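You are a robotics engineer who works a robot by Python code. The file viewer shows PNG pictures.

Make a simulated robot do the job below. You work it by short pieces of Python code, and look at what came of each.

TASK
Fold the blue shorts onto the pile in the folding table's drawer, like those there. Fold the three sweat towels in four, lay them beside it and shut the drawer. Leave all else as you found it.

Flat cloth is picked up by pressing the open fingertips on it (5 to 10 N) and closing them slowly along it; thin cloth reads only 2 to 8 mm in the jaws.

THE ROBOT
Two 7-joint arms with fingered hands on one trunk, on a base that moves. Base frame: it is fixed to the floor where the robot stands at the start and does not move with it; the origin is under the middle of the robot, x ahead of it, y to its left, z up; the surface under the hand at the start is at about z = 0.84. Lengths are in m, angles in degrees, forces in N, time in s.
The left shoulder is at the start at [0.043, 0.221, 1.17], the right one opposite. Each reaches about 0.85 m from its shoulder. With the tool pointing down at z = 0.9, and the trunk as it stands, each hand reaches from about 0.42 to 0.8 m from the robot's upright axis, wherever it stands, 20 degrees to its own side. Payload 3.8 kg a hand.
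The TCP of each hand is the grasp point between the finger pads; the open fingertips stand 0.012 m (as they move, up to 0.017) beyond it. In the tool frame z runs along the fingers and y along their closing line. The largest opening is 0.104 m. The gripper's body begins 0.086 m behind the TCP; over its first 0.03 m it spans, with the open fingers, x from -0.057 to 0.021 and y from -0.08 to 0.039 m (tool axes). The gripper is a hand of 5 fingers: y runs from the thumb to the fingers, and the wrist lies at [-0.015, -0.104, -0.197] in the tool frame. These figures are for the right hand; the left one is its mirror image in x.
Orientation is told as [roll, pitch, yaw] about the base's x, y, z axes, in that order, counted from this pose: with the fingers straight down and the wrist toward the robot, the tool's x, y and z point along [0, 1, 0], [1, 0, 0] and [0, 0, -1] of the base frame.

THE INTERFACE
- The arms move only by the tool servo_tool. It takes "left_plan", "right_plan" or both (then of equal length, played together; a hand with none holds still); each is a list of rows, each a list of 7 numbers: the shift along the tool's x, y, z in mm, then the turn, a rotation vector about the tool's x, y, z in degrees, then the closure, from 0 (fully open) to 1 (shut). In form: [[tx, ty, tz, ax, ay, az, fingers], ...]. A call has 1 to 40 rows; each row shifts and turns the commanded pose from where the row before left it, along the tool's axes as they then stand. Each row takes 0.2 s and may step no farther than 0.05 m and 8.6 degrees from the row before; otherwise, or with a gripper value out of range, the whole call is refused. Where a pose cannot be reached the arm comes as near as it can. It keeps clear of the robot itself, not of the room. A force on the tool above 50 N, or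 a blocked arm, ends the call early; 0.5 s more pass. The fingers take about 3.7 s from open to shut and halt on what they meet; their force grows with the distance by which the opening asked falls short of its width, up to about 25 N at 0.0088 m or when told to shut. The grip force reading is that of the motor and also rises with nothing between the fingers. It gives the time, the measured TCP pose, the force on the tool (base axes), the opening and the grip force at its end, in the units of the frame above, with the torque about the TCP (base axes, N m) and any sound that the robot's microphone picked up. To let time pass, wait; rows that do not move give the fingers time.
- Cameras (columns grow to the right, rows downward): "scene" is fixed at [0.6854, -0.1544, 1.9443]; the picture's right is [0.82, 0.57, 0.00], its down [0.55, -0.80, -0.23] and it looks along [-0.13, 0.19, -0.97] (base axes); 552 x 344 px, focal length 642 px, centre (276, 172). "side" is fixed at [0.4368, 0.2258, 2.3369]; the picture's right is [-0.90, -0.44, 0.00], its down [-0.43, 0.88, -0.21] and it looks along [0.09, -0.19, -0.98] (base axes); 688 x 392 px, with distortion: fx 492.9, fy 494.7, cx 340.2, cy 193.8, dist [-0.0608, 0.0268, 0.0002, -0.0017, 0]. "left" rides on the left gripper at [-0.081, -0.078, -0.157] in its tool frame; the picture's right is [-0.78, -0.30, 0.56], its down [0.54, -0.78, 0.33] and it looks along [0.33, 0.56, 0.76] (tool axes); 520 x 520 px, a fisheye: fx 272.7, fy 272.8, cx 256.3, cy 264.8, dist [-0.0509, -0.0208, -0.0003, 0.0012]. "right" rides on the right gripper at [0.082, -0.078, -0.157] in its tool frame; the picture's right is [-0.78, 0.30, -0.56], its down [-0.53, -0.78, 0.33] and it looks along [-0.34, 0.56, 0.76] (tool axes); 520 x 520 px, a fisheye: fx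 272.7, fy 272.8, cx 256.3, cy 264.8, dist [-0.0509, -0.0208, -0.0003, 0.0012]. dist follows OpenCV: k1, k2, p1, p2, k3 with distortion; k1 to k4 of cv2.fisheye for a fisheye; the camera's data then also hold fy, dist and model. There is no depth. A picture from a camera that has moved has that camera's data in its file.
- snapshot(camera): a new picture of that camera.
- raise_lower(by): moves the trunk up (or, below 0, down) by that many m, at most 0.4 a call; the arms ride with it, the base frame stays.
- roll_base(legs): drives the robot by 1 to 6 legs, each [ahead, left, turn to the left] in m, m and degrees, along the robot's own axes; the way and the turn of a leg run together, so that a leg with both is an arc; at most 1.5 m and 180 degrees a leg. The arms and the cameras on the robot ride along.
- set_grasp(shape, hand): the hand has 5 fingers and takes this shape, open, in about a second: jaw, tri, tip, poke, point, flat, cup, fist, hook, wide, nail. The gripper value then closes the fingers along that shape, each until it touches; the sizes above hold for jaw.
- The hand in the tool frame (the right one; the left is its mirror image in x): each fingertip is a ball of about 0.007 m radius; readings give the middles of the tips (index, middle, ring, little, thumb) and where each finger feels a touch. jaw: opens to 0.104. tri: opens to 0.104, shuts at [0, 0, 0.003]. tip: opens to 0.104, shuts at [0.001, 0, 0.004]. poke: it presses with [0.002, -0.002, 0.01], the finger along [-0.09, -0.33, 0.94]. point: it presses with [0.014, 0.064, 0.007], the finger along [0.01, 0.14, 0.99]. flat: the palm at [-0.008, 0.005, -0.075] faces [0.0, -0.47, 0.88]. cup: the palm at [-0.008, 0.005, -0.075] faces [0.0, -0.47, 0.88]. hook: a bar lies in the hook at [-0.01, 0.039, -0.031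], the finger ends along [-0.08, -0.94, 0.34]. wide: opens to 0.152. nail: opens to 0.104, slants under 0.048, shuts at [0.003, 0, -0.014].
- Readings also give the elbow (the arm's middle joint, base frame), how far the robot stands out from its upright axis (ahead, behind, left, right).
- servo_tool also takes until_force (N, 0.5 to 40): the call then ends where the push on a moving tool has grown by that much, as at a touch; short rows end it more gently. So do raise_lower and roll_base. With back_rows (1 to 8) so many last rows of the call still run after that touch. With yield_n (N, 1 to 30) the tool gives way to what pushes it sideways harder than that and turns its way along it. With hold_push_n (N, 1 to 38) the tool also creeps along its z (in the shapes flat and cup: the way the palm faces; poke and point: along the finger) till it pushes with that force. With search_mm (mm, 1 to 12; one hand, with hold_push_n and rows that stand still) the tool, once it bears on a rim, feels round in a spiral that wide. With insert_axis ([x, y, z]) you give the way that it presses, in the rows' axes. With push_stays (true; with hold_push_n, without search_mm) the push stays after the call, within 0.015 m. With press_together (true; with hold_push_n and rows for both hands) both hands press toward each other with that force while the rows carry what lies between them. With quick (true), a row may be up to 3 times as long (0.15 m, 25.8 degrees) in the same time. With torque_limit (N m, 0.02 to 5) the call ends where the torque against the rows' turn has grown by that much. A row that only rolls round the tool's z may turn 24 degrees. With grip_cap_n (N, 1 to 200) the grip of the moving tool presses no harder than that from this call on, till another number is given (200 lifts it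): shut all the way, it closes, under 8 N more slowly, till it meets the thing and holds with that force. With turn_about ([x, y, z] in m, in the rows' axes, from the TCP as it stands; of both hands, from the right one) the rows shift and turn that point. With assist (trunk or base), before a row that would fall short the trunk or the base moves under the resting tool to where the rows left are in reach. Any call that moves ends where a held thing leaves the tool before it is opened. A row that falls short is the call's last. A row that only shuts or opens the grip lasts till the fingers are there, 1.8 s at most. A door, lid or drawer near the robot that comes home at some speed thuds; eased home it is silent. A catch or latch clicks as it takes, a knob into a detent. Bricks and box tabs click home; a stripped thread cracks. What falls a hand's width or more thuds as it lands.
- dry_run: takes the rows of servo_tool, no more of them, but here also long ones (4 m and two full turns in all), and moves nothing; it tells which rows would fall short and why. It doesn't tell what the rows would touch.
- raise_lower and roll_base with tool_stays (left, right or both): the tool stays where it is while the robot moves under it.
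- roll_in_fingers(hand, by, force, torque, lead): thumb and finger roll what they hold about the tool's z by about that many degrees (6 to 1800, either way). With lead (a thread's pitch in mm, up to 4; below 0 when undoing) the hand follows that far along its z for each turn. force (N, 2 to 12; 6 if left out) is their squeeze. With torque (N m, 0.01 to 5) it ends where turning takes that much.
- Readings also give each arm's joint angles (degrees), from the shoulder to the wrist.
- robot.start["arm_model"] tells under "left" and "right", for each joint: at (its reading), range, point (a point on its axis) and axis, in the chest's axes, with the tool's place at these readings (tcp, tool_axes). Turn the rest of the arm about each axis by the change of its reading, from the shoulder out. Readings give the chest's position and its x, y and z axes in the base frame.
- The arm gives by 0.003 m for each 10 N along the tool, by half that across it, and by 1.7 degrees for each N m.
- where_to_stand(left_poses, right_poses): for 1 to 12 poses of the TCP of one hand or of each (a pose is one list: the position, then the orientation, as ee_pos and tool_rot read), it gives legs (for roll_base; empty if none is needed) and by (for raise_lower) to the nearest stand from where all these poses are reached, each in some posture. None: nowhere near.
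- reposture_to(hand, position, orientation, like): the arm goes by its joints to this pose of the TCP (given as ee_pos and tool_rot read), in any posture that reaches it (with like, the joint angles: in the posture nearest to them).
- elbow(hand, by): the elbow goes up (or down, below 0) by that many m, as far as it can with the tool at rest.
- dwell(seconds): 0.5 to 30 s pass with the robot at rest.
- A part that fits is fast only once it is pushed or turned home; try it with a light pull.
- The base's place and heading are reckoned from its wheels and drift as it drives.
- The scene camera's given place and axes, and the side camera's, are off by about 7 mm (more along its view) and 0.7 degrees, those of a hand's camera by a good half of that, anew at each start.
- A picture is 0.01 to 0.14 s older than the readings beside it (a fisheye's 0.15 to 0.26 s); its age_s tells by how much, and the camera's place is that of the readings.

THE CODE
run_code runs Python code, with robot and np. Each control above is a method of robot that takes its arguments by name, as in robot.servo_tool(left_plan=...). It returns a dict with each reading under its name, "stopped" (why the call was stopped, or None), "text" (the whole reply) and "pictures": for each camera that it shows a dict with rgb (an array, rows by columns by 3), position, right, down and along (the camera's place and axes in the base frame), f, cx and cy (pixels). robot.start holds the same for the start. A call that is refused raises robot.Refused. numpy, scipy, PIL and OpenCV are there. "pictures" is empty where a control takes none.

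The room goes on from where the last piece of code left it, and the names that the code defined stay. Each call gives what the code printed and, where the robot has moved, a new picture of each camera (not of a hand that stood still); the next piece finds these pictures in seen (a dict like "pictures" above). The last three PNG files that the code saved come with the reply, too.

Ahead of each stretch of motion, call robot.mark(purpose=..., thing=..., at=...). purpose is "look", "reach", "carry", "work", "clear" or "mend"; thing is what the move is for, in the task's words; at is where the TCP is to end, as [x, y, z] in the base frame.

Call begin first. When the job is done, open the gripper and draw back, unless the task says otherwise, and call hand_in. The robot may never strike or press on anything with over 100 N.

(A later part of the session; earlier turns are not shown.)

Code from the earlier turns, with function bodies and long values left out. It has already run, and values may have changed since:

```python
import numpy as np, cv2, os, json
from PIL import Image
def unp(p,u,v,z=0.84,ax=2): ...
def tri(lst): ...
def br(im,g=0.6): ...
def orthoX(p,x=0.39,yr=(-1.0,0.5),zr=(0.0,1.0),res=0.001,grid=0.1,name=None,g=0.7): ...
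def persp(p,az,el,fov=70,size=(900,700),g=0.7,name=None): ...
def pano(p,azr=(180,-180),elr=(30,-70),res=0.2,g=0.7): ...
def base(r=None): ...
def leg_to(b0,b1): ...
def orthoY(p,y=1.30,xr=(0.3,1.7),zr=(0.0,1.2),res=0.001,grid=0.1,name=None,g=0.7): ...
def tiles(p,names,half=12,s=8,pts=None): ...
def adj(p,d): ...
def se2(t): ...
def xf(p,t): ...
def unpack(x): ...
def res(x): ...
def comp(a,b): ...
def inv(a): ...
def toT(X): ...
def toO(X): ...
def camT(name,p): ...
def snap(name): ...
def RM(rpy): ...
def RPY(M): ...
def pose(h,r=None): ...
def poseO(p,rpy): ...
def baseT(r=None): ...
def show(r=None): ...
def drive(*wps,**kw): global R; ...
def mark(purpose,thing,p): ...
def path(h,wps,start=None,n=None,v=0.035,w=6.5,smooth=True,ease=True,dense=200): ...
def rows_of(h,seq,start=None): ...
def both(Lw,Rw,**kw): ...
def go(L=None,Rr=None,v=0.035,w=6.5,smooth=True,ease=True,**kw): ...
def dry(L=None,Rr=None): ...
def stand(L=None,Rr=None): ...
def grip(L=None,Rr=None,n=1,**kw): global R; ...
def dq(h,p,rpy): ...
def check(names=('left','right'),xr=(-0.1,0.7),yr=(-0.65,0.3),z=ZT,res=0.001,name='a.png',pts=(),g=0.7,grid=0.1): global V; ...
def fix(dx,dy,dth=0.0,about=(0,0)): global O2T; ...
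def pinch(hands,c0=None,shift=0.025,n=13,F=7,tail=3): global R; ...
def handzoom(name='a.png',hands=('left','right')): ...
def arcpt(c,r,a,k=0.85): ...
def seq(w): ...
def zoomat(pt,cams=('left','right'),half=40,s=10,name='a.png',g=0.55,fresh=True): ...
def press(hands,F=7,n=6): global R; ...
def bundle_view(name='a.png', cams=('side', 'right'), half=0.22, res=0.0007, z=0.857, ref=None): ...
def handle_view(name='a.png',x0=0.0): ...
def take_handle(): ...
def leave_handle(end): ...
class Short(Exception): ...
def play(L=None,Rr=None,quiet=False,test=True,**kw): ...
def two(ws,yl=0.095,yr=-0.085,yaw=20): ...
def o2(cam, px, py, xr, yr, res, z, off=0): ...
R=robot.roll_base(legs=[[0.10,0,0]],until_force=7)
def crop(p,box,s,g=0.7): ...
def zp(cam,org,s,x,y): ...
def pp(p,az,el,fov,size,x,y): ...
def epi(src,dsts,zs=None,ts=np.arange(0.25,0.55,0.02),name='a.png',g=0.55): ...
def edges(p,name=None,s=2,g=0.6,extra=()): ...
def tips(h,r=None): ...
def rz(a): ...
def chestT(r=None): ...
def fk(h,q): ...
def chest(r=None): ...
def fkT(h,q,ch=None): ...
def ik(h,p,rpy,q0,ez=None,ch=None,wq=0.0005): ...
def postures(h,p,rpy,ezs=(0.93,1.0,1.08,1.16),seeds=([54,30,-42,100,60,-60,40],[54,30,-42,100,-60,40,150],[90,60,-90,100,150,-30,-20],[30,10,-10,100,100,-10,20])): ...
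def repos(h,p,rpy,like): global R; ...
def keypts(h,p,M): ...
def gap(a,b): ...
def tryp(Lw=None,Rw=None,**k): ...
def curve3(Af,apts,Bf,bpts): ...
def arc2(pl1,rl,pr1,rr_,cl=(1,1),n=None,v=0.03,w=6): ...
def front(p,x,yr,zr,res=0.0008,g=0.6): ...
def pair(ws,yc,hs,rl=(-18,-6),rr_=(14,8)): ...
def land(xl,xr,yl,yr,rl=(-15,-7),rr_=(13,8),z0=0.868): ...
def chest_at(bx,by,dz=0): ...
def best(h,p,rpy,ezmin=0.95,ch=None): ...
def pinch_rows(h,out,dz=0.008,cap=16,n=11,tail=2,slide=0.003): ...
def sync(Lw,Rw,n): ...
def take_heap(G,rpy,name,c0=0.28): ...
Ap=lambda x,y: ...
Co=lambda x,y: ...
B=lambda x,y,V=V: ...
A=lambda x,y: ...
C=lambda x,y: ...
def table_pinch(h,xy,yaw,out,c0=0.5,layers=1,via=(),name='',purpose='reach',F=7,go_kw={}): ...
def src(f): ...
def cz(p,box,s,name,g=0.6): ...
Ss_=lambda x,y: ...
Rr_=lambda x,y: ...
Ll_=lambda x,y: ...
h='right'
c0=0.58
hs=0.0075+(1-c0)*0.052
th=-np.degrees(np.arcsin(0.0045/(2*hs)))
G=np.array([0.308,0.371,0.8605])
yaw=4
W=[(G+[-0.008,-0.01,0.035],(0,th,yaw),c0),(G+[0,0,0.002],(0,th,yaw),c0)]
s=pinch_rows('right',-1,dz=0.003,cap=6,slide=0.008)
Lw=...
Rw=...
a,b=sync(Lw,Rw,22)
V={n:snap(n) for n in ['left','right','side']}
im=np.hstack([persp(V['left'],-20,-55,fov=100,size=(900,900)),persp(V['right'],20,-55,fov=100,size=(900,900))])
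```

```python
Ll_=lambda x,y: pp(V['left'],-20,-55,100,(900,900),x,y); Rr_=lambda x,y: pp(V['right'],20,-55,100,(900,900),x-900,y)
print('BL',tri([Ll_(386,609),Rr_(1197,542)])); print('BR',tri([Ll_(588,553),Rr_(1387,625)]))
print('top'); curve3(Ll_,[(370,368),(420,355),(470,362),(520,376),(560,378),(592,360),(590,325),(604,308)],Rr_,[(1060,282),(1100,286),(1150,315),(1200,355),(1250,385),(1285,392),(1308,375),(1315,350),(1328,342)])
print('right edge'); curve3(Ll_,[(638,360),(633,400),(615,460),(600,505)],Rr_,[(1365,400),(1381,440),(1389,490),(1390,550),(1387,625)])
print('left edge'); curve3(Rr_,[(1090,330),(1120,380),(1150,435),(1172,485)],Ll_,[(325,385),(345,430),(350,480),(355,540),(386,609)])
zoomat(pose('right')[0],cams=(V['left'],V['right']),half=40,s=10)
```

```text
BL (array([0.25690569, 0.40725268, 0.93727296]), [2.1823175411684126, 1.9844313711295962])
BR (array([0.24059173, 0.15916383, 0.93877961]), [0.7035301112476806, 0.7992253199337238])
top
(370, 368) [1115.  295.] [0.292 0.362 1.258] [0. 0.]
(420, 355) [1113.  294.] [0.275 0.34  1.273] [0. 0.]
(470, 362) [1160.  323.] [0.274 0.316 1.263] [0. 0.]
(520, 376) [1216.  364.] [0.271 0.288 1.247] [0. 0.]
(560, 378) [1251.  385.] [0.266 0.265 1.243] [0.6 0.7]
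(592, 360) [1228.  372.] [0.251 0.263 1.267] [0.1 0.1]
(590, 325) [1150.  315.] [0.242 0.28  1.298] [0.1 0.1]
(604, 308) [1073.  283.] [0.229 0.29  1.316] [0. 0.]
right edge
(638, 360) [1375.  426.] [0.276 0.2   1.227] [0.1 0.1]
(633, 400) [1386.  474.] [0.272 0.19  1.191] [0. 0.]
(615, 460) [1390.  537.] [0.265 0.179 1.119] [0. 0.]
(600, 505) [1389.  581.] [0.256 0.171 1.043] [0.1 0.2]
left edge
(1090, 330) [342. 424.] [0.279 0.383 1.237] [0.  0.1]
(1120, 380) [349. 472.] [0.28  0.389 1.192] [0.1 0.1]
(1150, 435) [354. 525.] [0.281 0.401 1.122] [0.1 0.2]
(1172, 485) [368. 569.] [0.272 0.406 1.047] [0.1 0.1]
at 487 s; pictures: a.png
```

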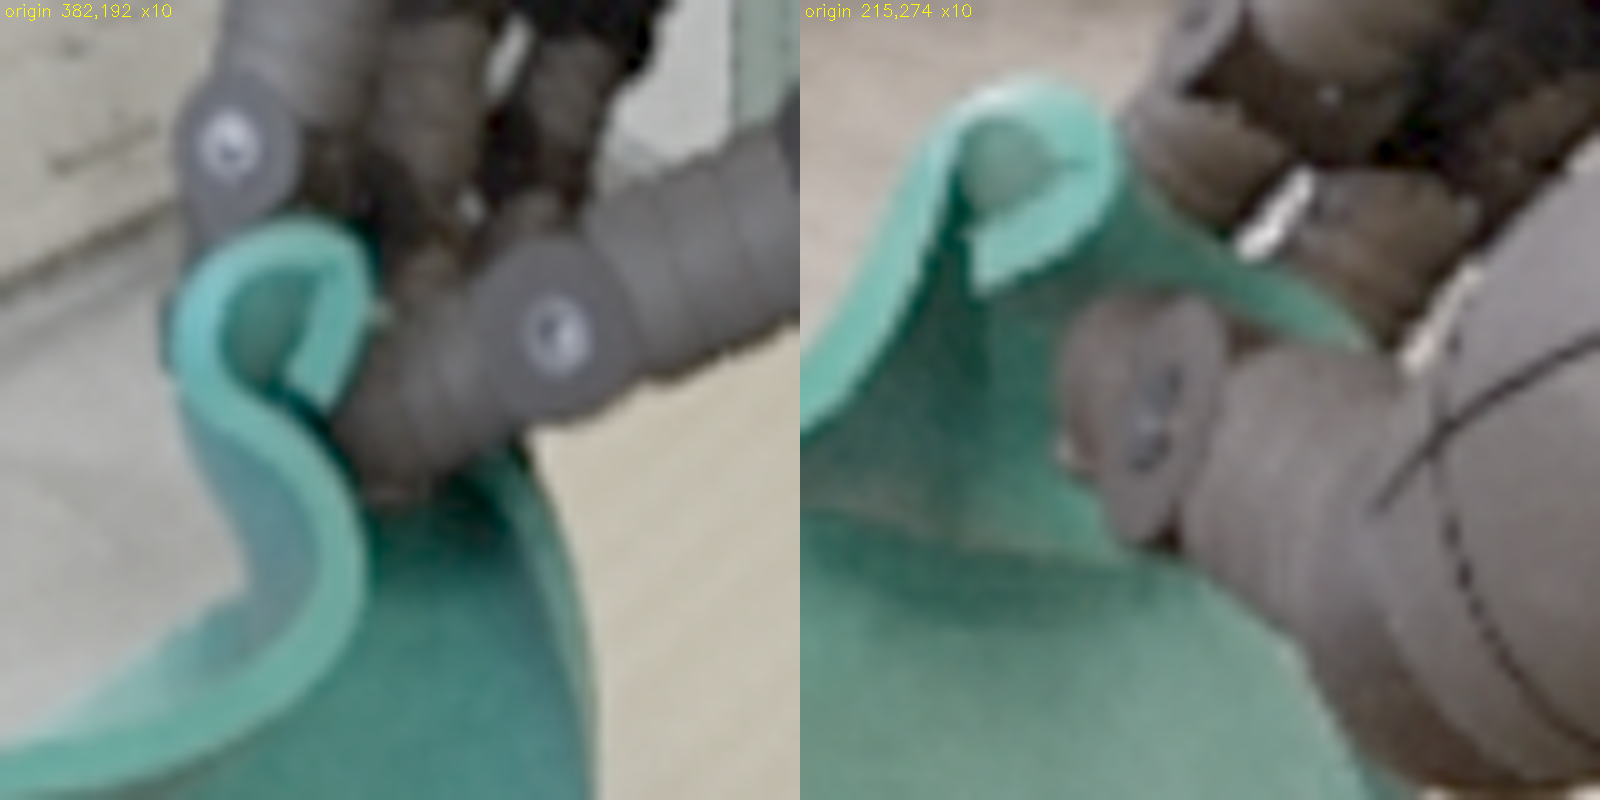

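```python
mark('carry','teal sweat towel',(0.05,0.088,1.2))
go([((0.25,0.39,1.235),(-22,-20,-5),1)],[((0.25,0.203,1.238),(50,-18,0),1)],v=0.012,w=4,quiet=True)
drive((-0.49,0.183,0))
V={n:snap(n) for n in ['left','right','side']}
im=np.hstack([persp(V['left'],-20,-60,fov=100,size=(900,900)),persp(V['right'],20,-60,fov=100,size=(900,900))]); Image.fromarray(im).save('a.png')
Image.fromarray(np.hstack([edges(V['left'],s=1.7),edges(V['right'],s=1.7)])).save('b.png')
```

```text
L [0.0555, 0.2776, 1.2343] [-22.0, -19.6, -5.1] F [0.3, -0.6, -0.3] w 0.0049 g 24.9 q [128, 56, -92, 110, 81, -55, 62] el [-0.29, 0.63, 1.26]
R [0.0553, 0.0898, 1.2377] [50.0, -18.1, 0.3] F [-1.8, 2.1, -0.1] w 0.0038 g 25.1 q [93, 61, -61, 111, 83, -44, 64] el [-0.29, -0.28, 1.17]
t 491.5 base [-0.493, 0.179, -0.15] chest [-0.489, 0.181, 1.173] trunk [-0.245, 0.211] STOP None
at 492 s; pictures: scene, right, left, side, a.png, b.png
```

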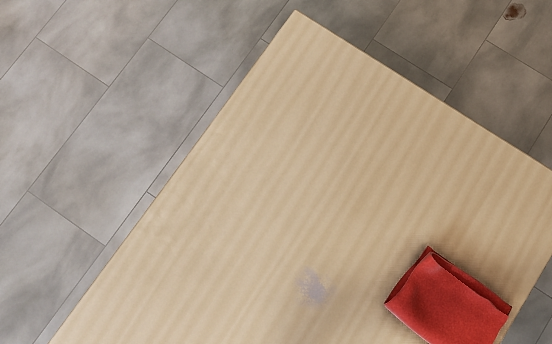

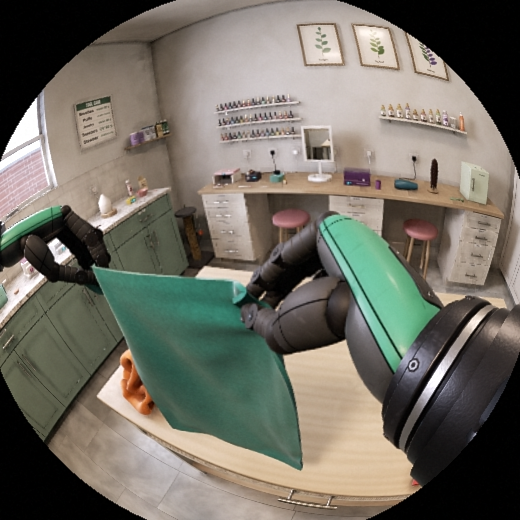

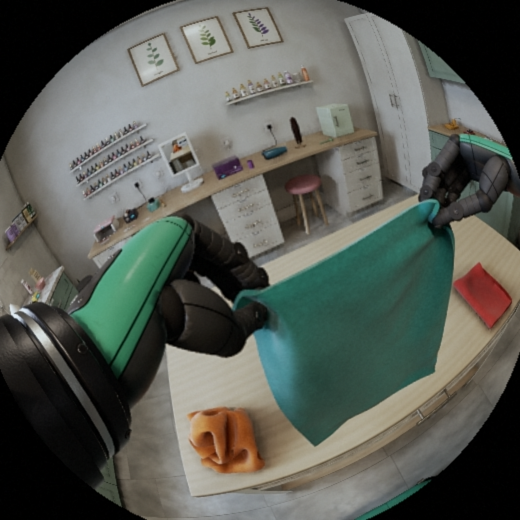

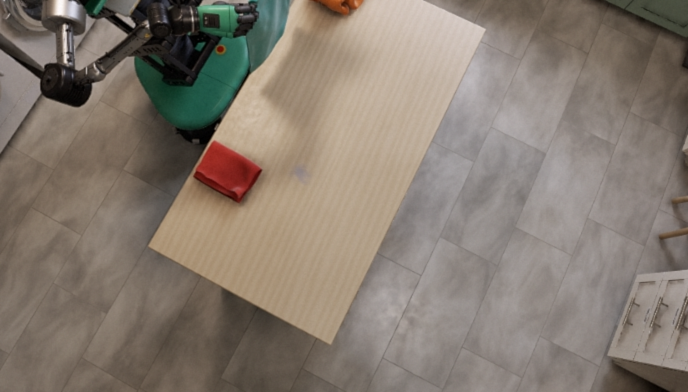

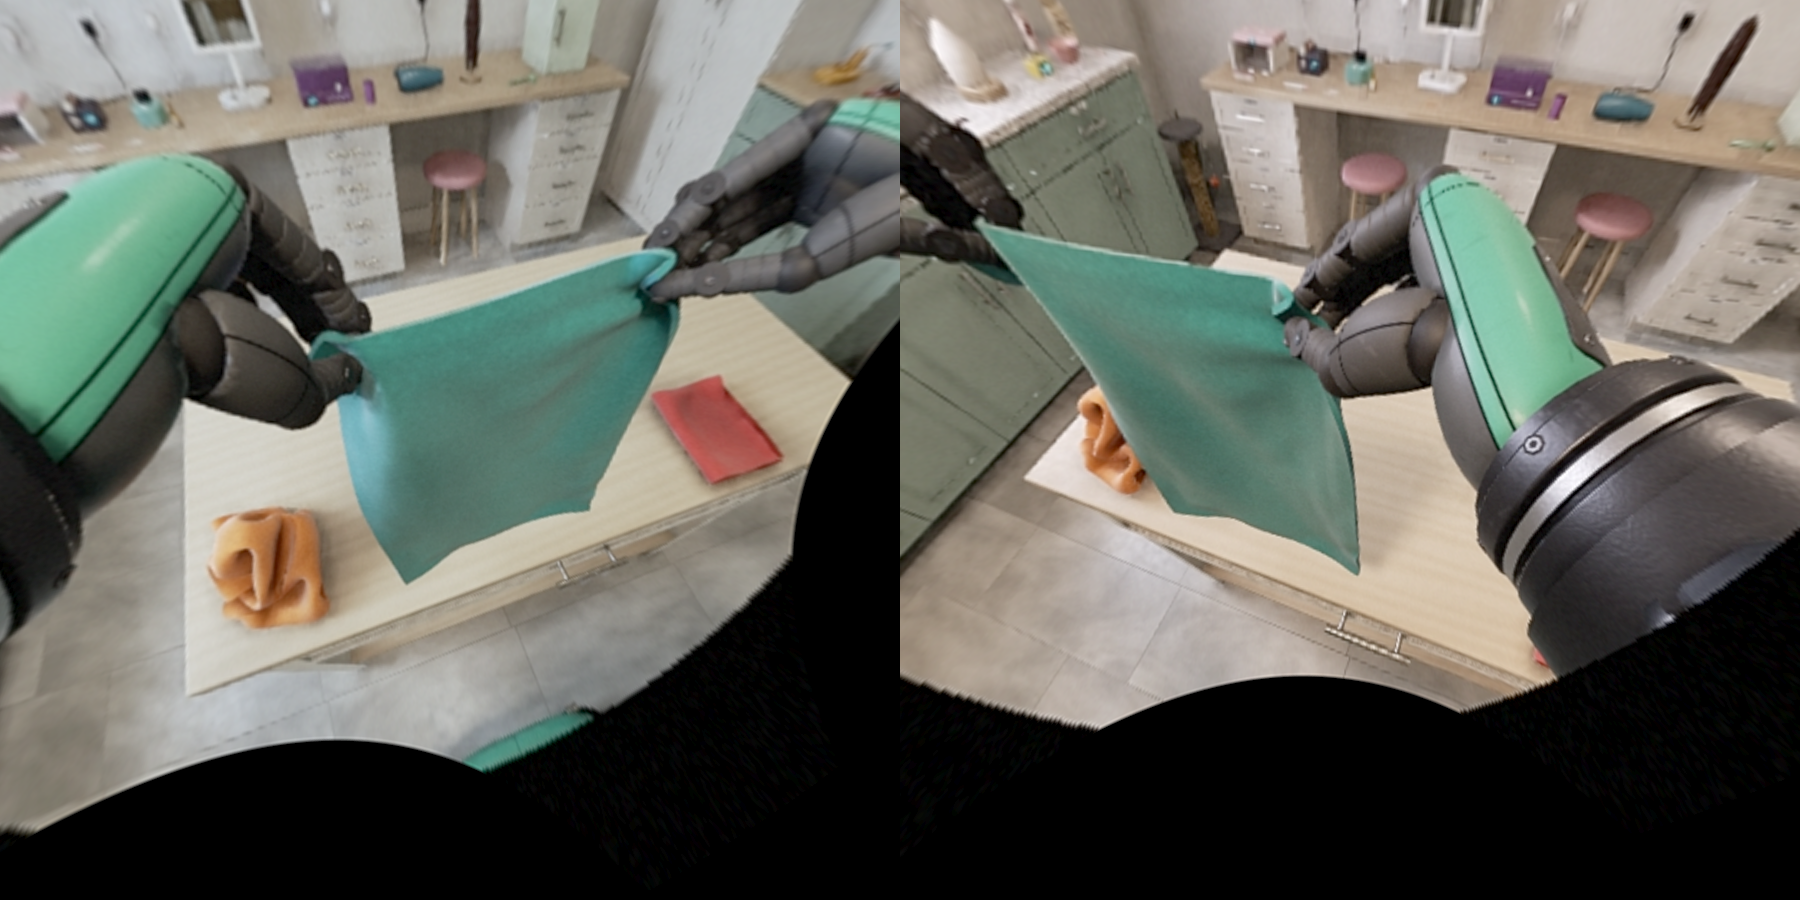

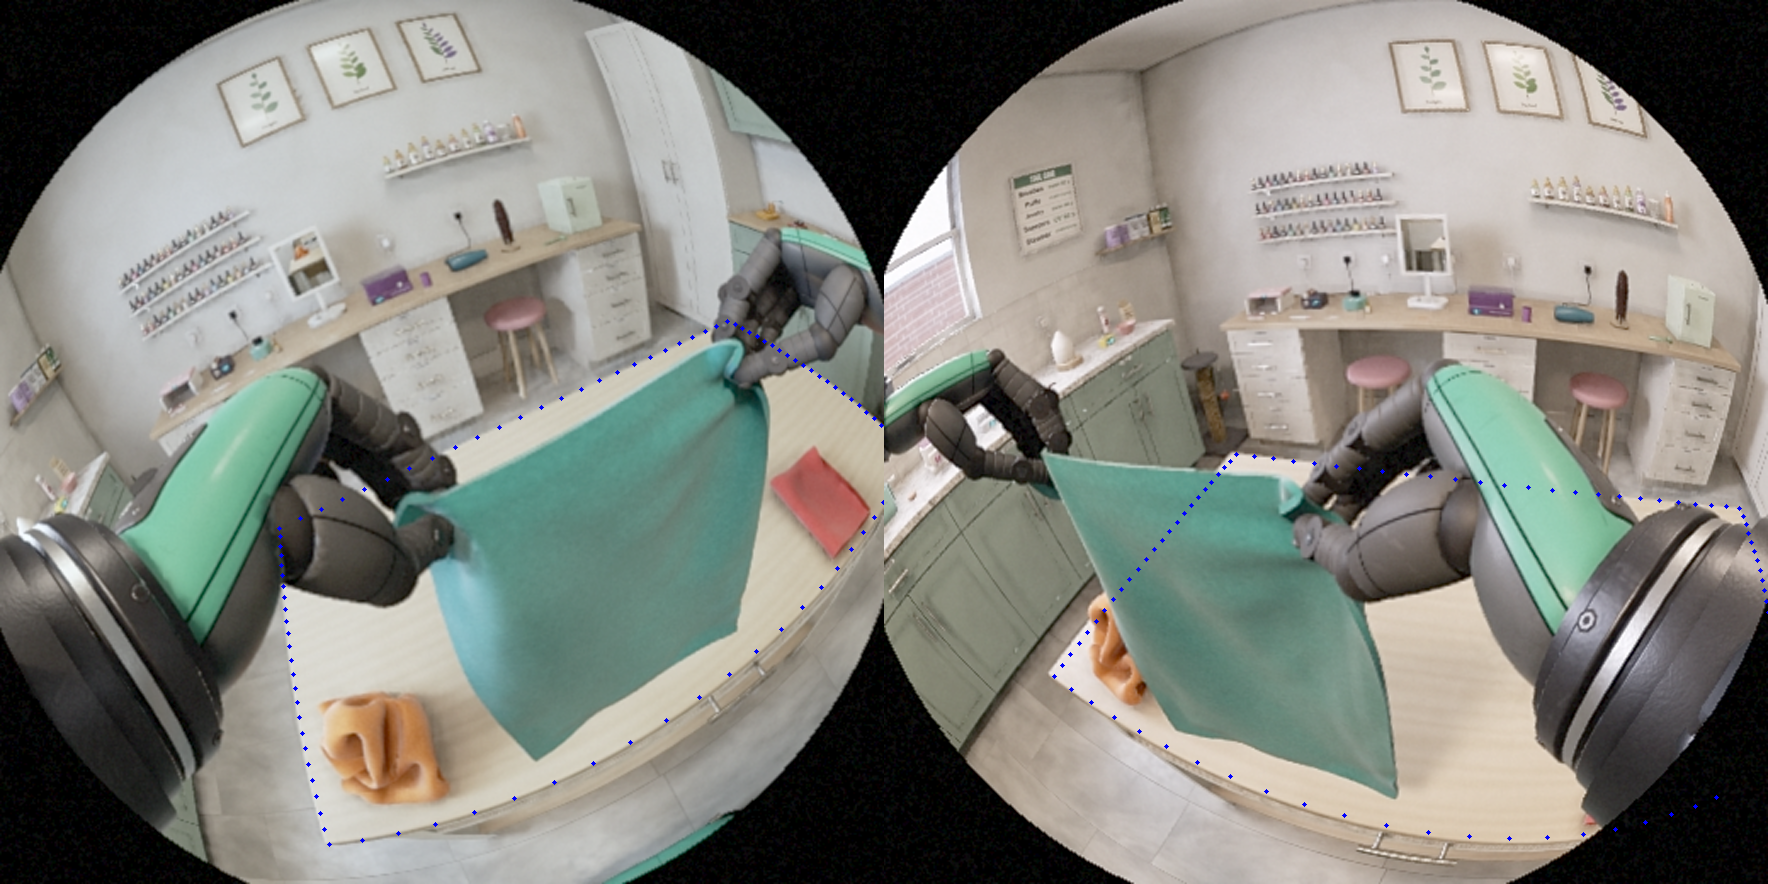

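```python
Ll_=lambda x,y: pp(V['left'],-20,-60,100,(900,900),x,y); Rr_=lambda x,y: pp(V['right'],20,-60,100,(900,900),x-900,y)
print('BL',tri([Ll_(408,583),Rr_(1176,512)])); print('BR',tri([Ll_(590,511),Rr_(1358,574)]))
ws=[(0.052,1.17,-20,1),(0.07,1.143,-20,1),(0.115,1.11,-21,1),(0.172,1.068,-22,1),(0.225,1.02,-23,1),(0.265,0.98,-24,1)]
Lw,Rw=pair(ws,0.183,0.092,rl=(-20,-6),rr_=(42,2))
a,b=sync(Lw,Rw,20); print(gap(a,b))
print(robot.dry_run(left_plan=rows_of('left',a),right_plan=rows_of('right',b))['text'][:500])
```

```text
BL (array([0.0180513 , 0.28846141, 0.91348825]), [1.002881850524635, 0.8918315082539542])
BR (array([0.02282847, 0.04474803, 0.91952401]), [0.46299013807189854, 0.5295551447749044])
([0.19, 0.19, 0.18, 0.18, 0.18, 0.18, 0.18, 0.18, 0.18, 0.18, 0.18, 0.18, 0.18, 0.18, 0.18, 0.18, 0.18, 0.18, 0.18, 0.18], [0.19, 0.19, 0.18, 0.18, 0.18, 0.18, 0.18, 0.18, 0.18, 0.18, 0.18, 0.18, 0.18, 0.18, 0.18, 0.18, 0.18, 0.18, 0.18, 0.18])
every row is in reach
left fingertips at the last pose, as now bent (base frame): [[0.725, -0.478, 0.984], [0.717, -0.496, 0.979], [0.72, -0.512, 0.974], [0.717, -0.53, 0.981], [0.731, -0.49, 0.981]]
right fingertips at the last pose, as now bent (base frame): [[0.727, -0.311, 0.985], [0.725, -0.299, 0.975], [0.728, -0.284, 0.965], [0.727, -0.266, 0.965], [0.742, -0.306, 0.978]]
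at 495 s; pictures: scene, side
```

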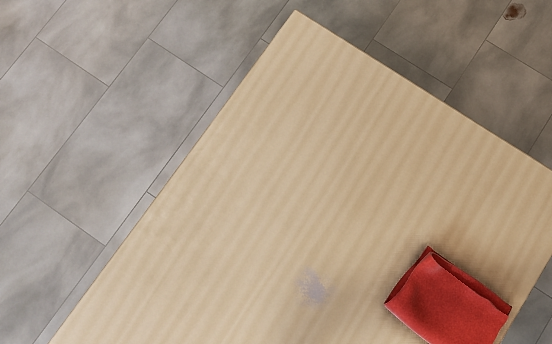

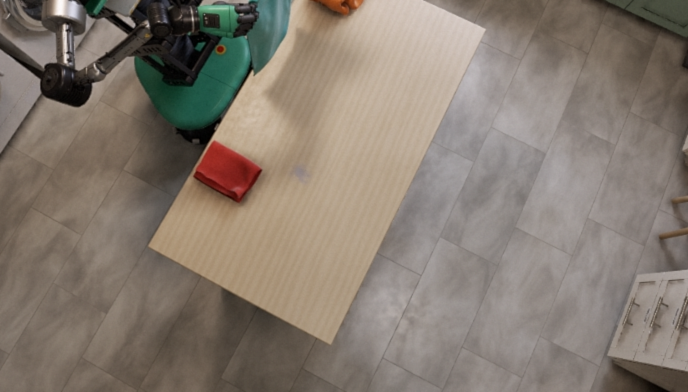

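```python
ws=[(0.048,1.18,-20,1),(0.066,1.152,-20,1),(0.112,1.118,-21,1),(0.17,1.075,-22,1),(0.225,1.025,-23,1),(0.268,0.982,-24,1)]
Lw,Rw=pair(ws,0.185,0.092,rl=(-20,-6),rr_=(42,2))
Rw=[((p[0]-0.004*min(1,i/3),p[1],p[2]-0.004),r,c) for i,(p,r,c) in enumerate(Rw)]
a,b=sync(Lw,Rw,20)
mark('work','teal sweat towel',Rw[-1][0]); play(a,b)
check(('left','right','side'),xr=(-0.1,0.4),yr=(-0.05,0.42),z=0.845,res=0.0008,grid=0.05)
```

```text
L [0.2679, 0.2768, 0.9837] [-19.9, -23.9, -6.4] F [0.1, -0.8, -0.4] w 0.0049 g 25.0 q [99, 30, -106, 62, 73, -16, 49] el [-0.18, 0.52, 1.17]
R [0.2638, 0.0934, 0.978] [42.0, -23.8, 2.2] F [-1.6, 1.3, -0.2] w 0.0038 g 24.8 q [73, 27, -62, 54, 102, -23, -1] el [-0.2, -0.15, 1.07]
t 499.4 base [-0.493, 0.179, -0.15] chest [-0.489, 0.18, 1.172] trunk [-0.245, 0.211] STOP None
  >> left joints allow a turn about the tool's z of: [0.0, -80.0] | right joints allow a turn about the tool's z of: [0.0, 0.0]
at 500 s; pictures: scene, right, left, side, a.png
```

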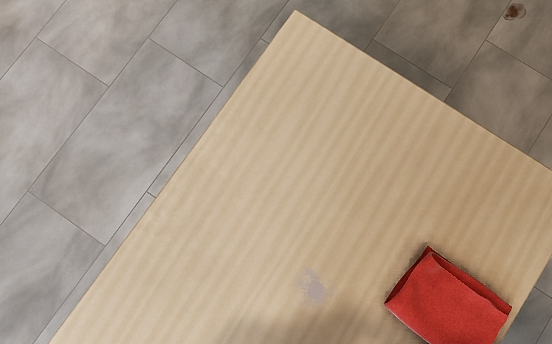

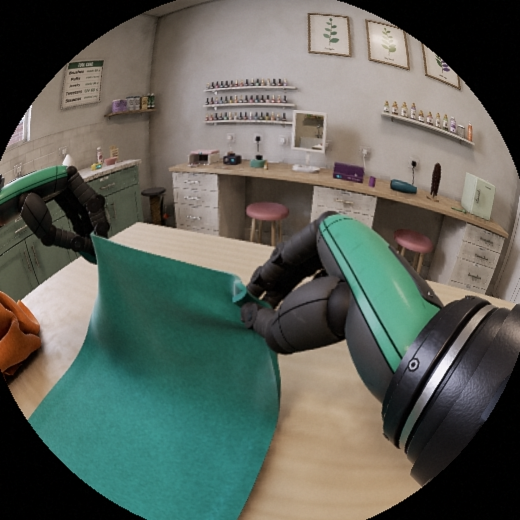

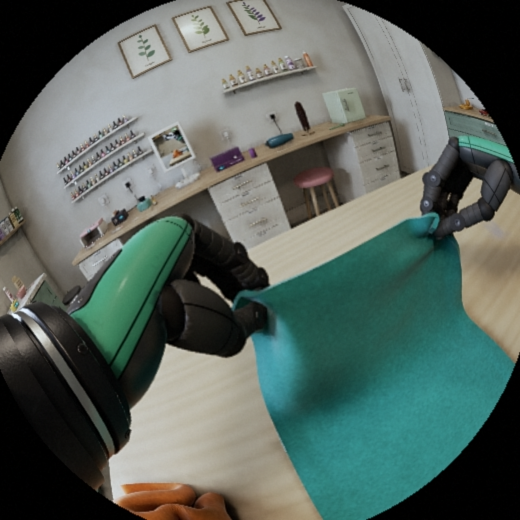

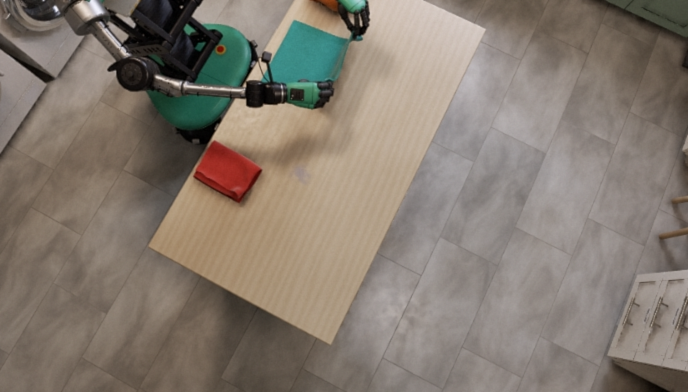

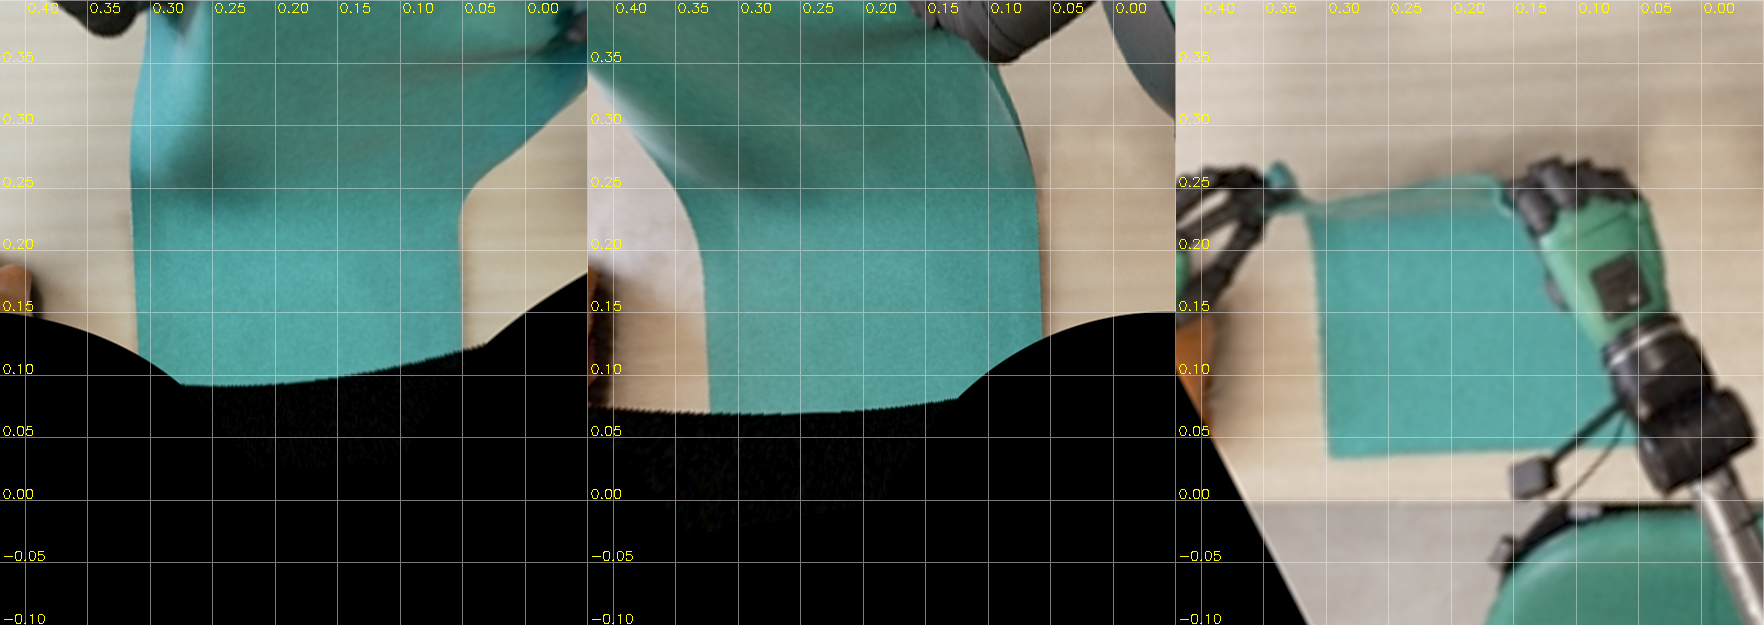

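```python
Lw=[((0.245,0.277,0.978),(-19,-25,-6),1),((0.18,0.275,0.972),(-18,-28,-6),1),((0.112,0.273,0.937),(-17,-32,-6),1),((0.070,0.271,0.888),(-15,-36,-7),1)]
Rw=[((0.245,0.093,0.975),(41,-24,2),1),((0.185,0.09,0.97),(39,-27,3),1),((0.121,0.087,0.937),(36,-30,4),1),((0.082,0.085,0.89),(33,-33,5),1)]
a,b=sync(Lw,Rw,16); print(gap(a,b))
mark('work','teal sweat towel',Rw[-1][0]); play(a,b)
check(('left','right','side'),xr=(-0.05,0.3),yr=(-0.02,0.38),z=0.848,res=0.00065,grid=0.05)
handzoom('b.png')
```

```text
([0.18, 0.18, 0.18, 0.18, 0.18, 0.18, 0.18, 0.19, 0.19, 0.19, 0.19, 0.19, 0.19, 0.19, 0.19, 0.19], [0.18, 0.18, 0.18, 0.18, 0.18, 0.18, 0.18, 0.19, 0.19, 0.19, 0.19, 0.19, 0.19, 0.19, 0.19, 0.19])
L [0.07, 0.2699, 0.8869] [-15.4, -36.0, -6.5] F [0.3, -0.5, -0.2] w 0.0046 g 24.8 q [62, 55, -85, 114, -18, -41, 104] el [-0.29, 0.62, 1.06]
R [0.082, 0.0855, 0.8898] [33.3, -33.2, 4.7] F [-1.5, 1.3, 0.6] w 0.0038 g 24.5 q [31, 48, -44, 106, 18, -16, 62] el [-0.35, -0.24, 0.98]
t 503.2 base [-0.493, 0.179, -0.15] chest [-0.49, 0.18, 1.173] trunk [-0.245, 0.211] STOP None
  >> left joints allow a turn about the tool's z of: [320.0, -140.0] | right joints allow a turn about the tool's z of: [160.0, -300.0]
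at 503 s; pictures: scene, right, left, side, a.png, b.png
```

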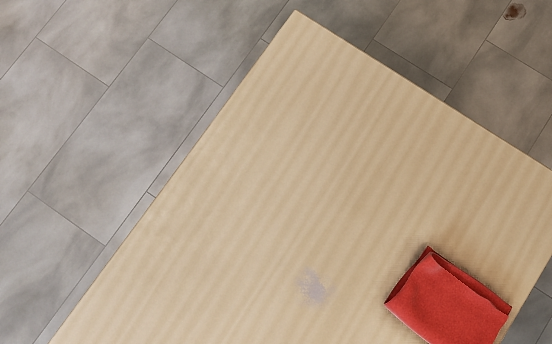

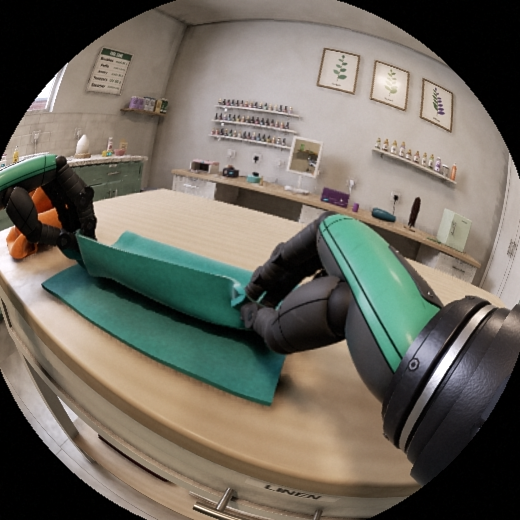

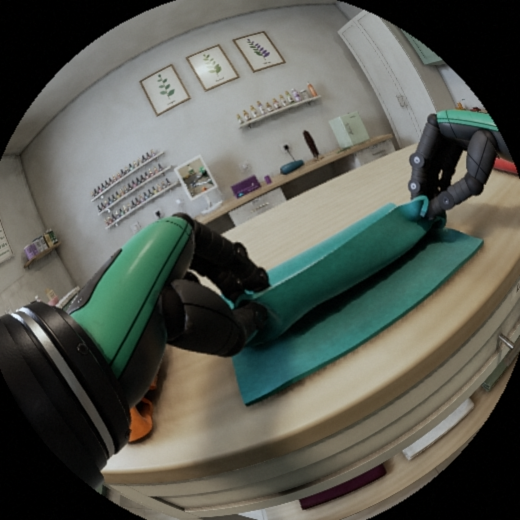

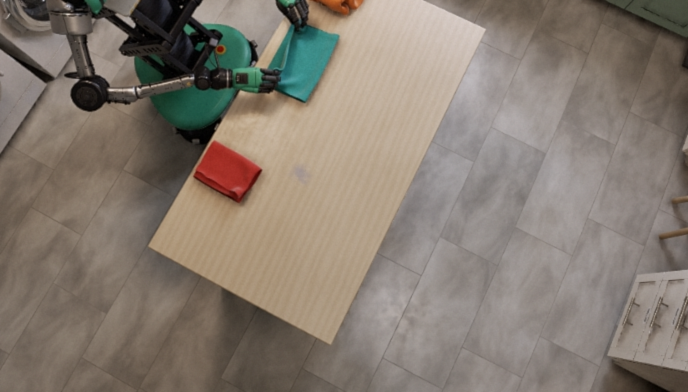

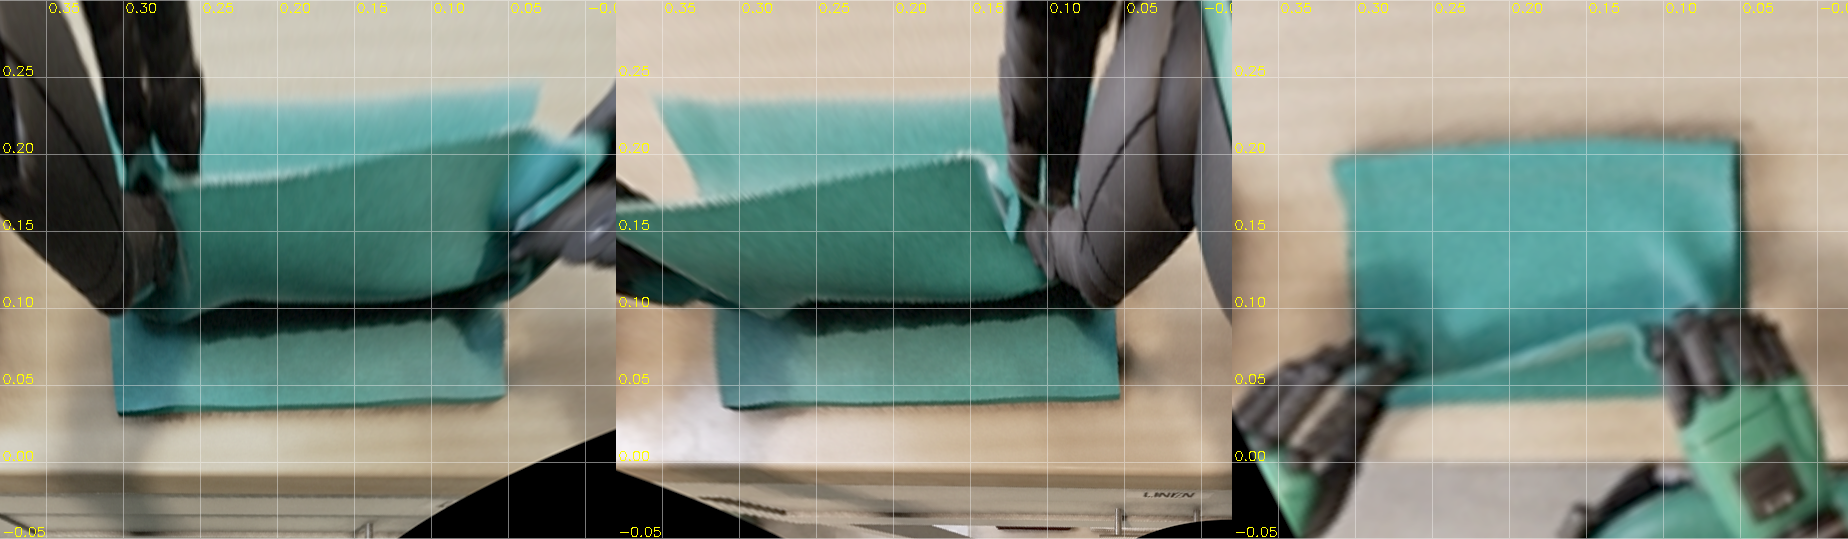

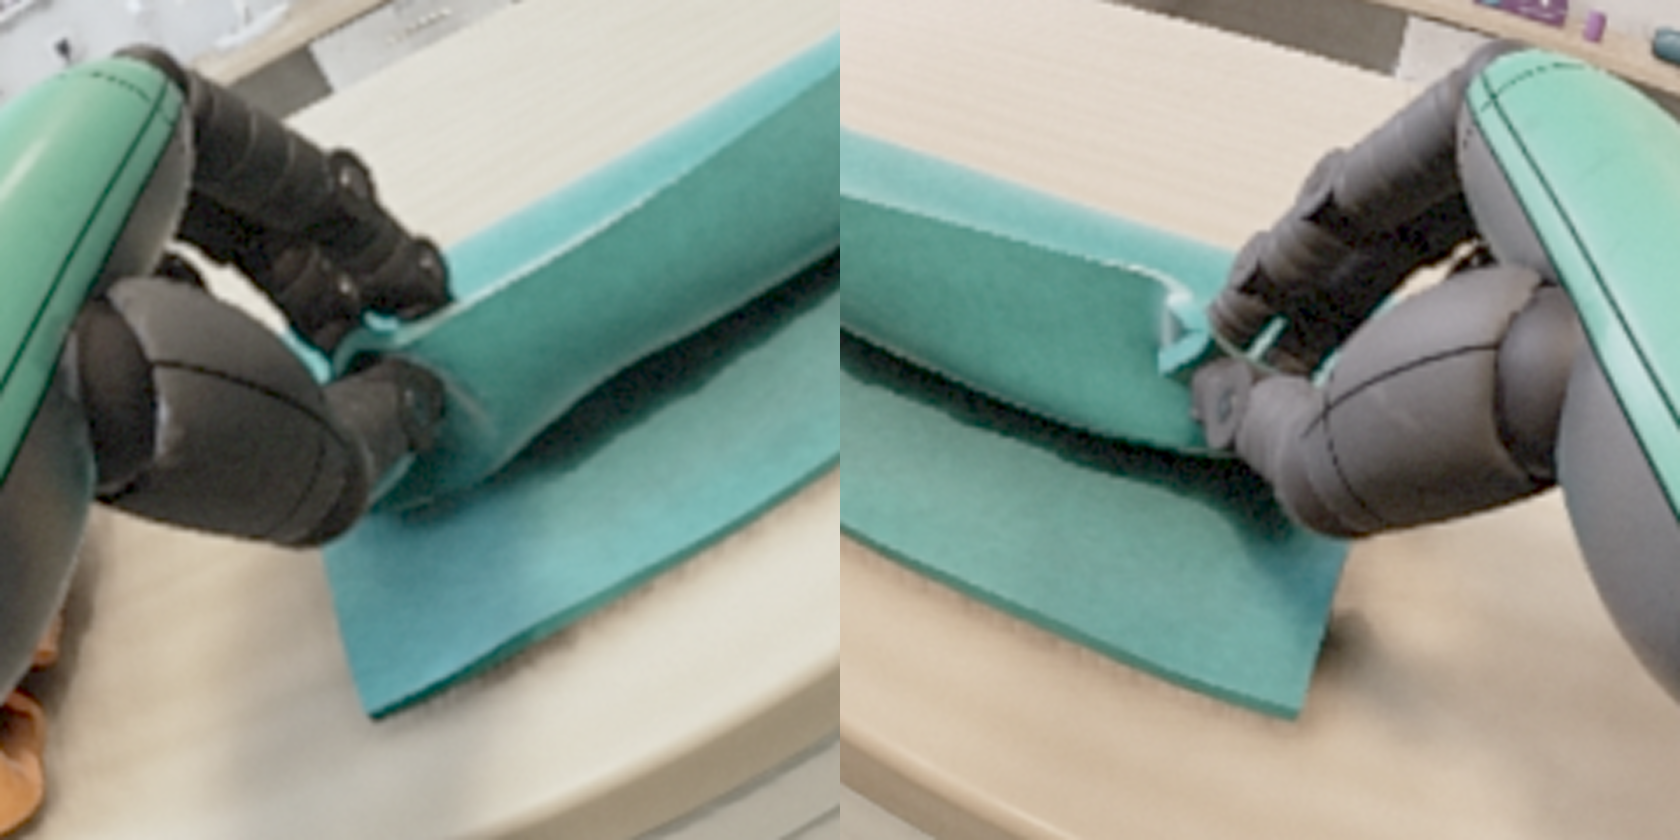

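```python
a,_=land(0.058,0.07,0.271,0.085); _,b=land(0.058,0.07,0.271,0.084,rr_=(31,5),z0=0.873)
mark('clear','teal sweat towel',b[-1][0]); play(a,b)
check(('left','right','side'),xr=(-0.05,0.3),yr=(-0.02,0.38),z=0.850,res=0.00065,grid=0.05)
```

```text
L [0.046, 0.3409, 0.9382] [-14.8, -14.1, -7.0] F [0.4, -0.2, -0.4] w 0.0581 g 0.1 q [89, 68, -94, 119, 42, -40, 70] el [-0.31, 0.66, 1.15]
R [0.058, 0.0145, 0.9447] [30.7, -14.2, 4.7] F [-0.5, 0.5, 0.1] w 0.0589 g 0.1 q [54, 67, -56, 113, 62, -32, 49] el [-0.34, -0.3, 1.09]
t 506.3 base [-0.493, 0.179, -0.15] chest [-0.49, 0.18, 1.172] trunk [-0.245, 0.211] STOP None
  >> left joints allow a turn about the tool's z of: [20.0, -130.0] | right joints allow a turn about the tool's z of: [150.0, -10.0]
at 506 s; pictures: scene, right, left, side, a.png
```

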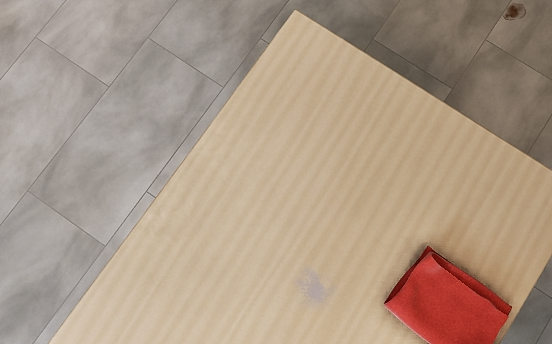

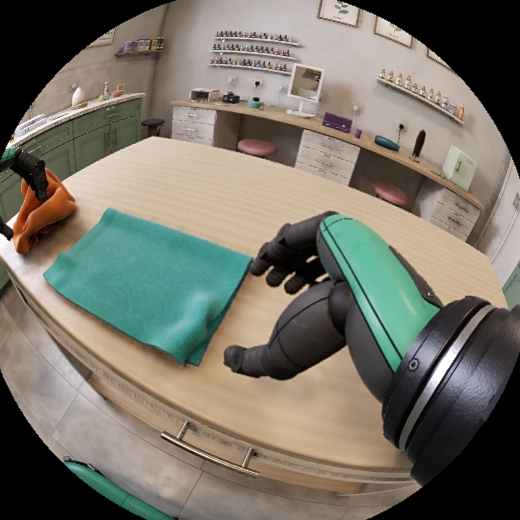

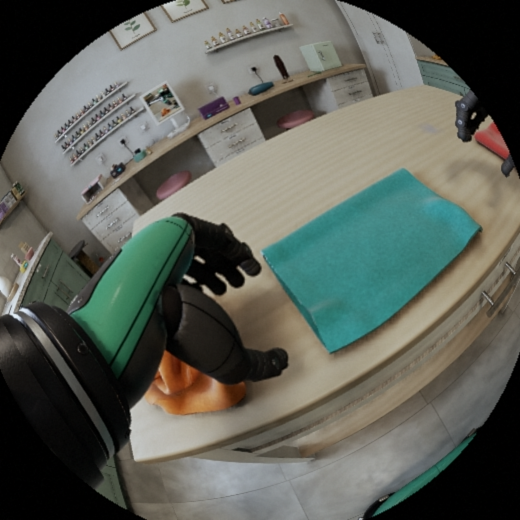

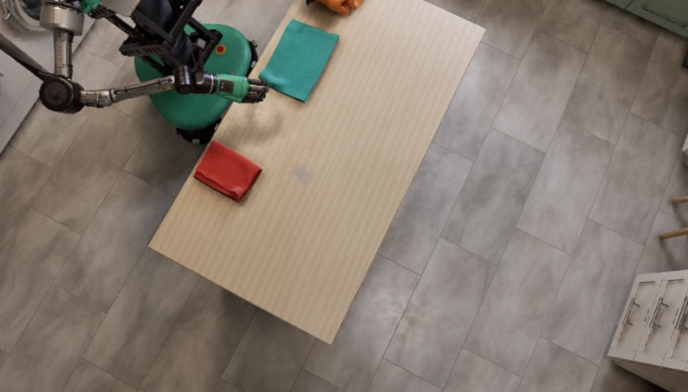

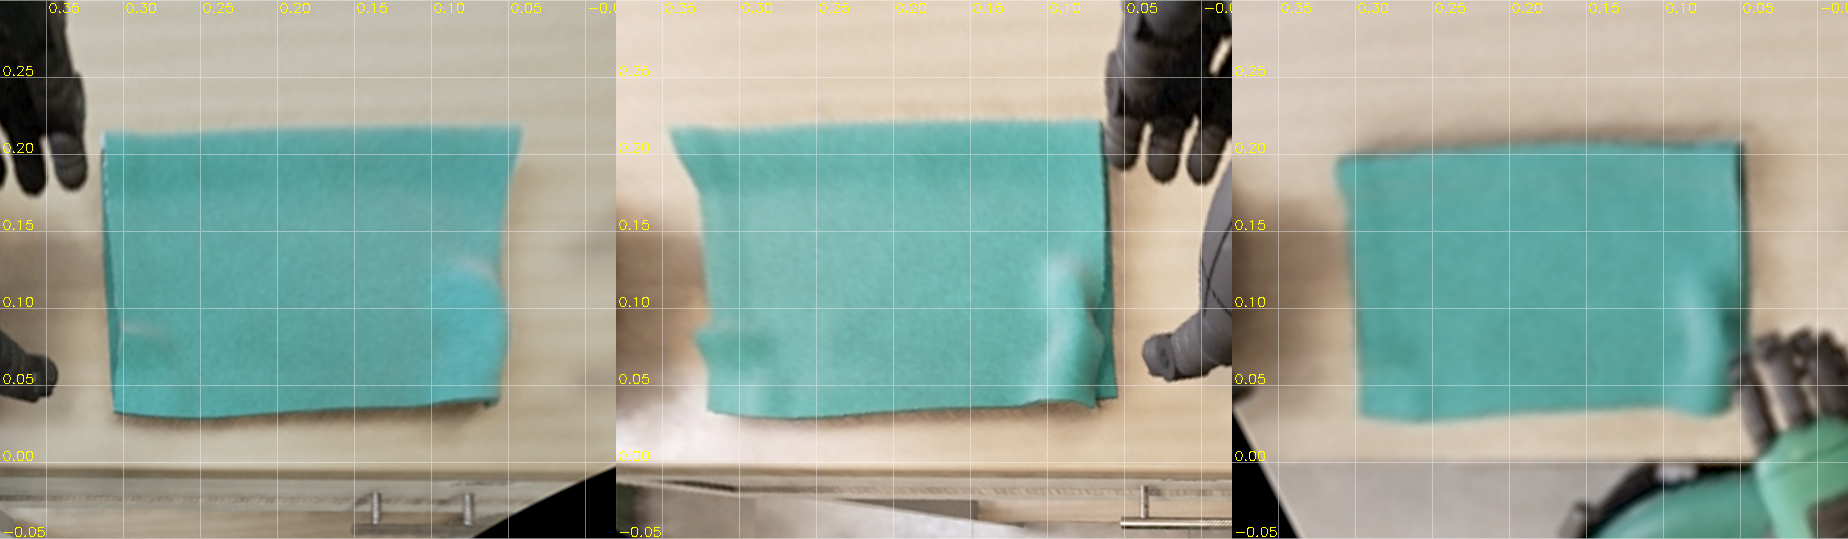

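```python
mark('reach','teal sweat towel',(0.171,0.291,0.9))
drive((-0.372,0.19,0))
Lw=[((0.178,0.32,0.95),(-7,-10,-45),0.5),((0.172,0.293,0.925),(0,-7,-88),0.53)]
Rw=[((0.12,0.14,0.965),(14,-4,45),0.5),((0.066,0.284,0.925),(0,8,88),0.53)]
a,b=both(Lw,Rw,v=0.035,w=7); print(len(a),gap(a,b))
print(robot.dry_run(left_plan=rows_of('left',a),right_plan=rows_of('right',b))['text'][:700])
```

```text
L [0.1687, 0.3533, 0.9376] [-14.9, -14.1, -6.9] F [-0.1, -0.4, 0.1] w 0.0585 g 0.0 q [89, 68, -94, 120, 42, -40, 70] el [-0.19, 0.67, 1.15]
R [0.1822, 0.0279, 0.9441] [30.8, -14.1, 4.9] F [-0.8, 1.0, 0.0] w 0.0604 g 0.1 q [54, 67, -56, 113, 62, -32, 49] el [-0.22, -0.29, 1.09]
t 508.3 base [-0.37, 0.188, -0.05] chest [-0.365, 0.191, 1.172] trunk [-0.244, 0.212] STOP None
16 ([0.31, 0.29, 0.27, 0.25, 0.24, 0.22, 0.19, 0.16, 0.14, 0.12, 0.1, 0.09, 0.09, 0.1, 0.11, 0.1], [0.31, 0.29, 0.27, 0.25, 0.24, 0.22, 0.2, 0.18, 0.17, 0.15, 0.14, 0.12, 0.11, 0.11, 0.11, 0.11])
every row is in reach
left fingertips at the last pose, as now bent (base frame): [[0.829, -0.474, 0.926], [0.812, -0.474, 0.926], [0.795, -0.473, 0.93], [0.78, -0.472, 0.942], [0.823, -0.548, 0.918]]
right fingertips at the last pose, as now bent (base frame): [[0.933, -0.544, 0.916], [0.916, -0.542, 0.916], [0.9, -0.543, 0.92], [0.885, -0.544, 0.932], [0.933, -0.469, 0.928]]
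at 508 s; pictures: scene, right, left, side
```

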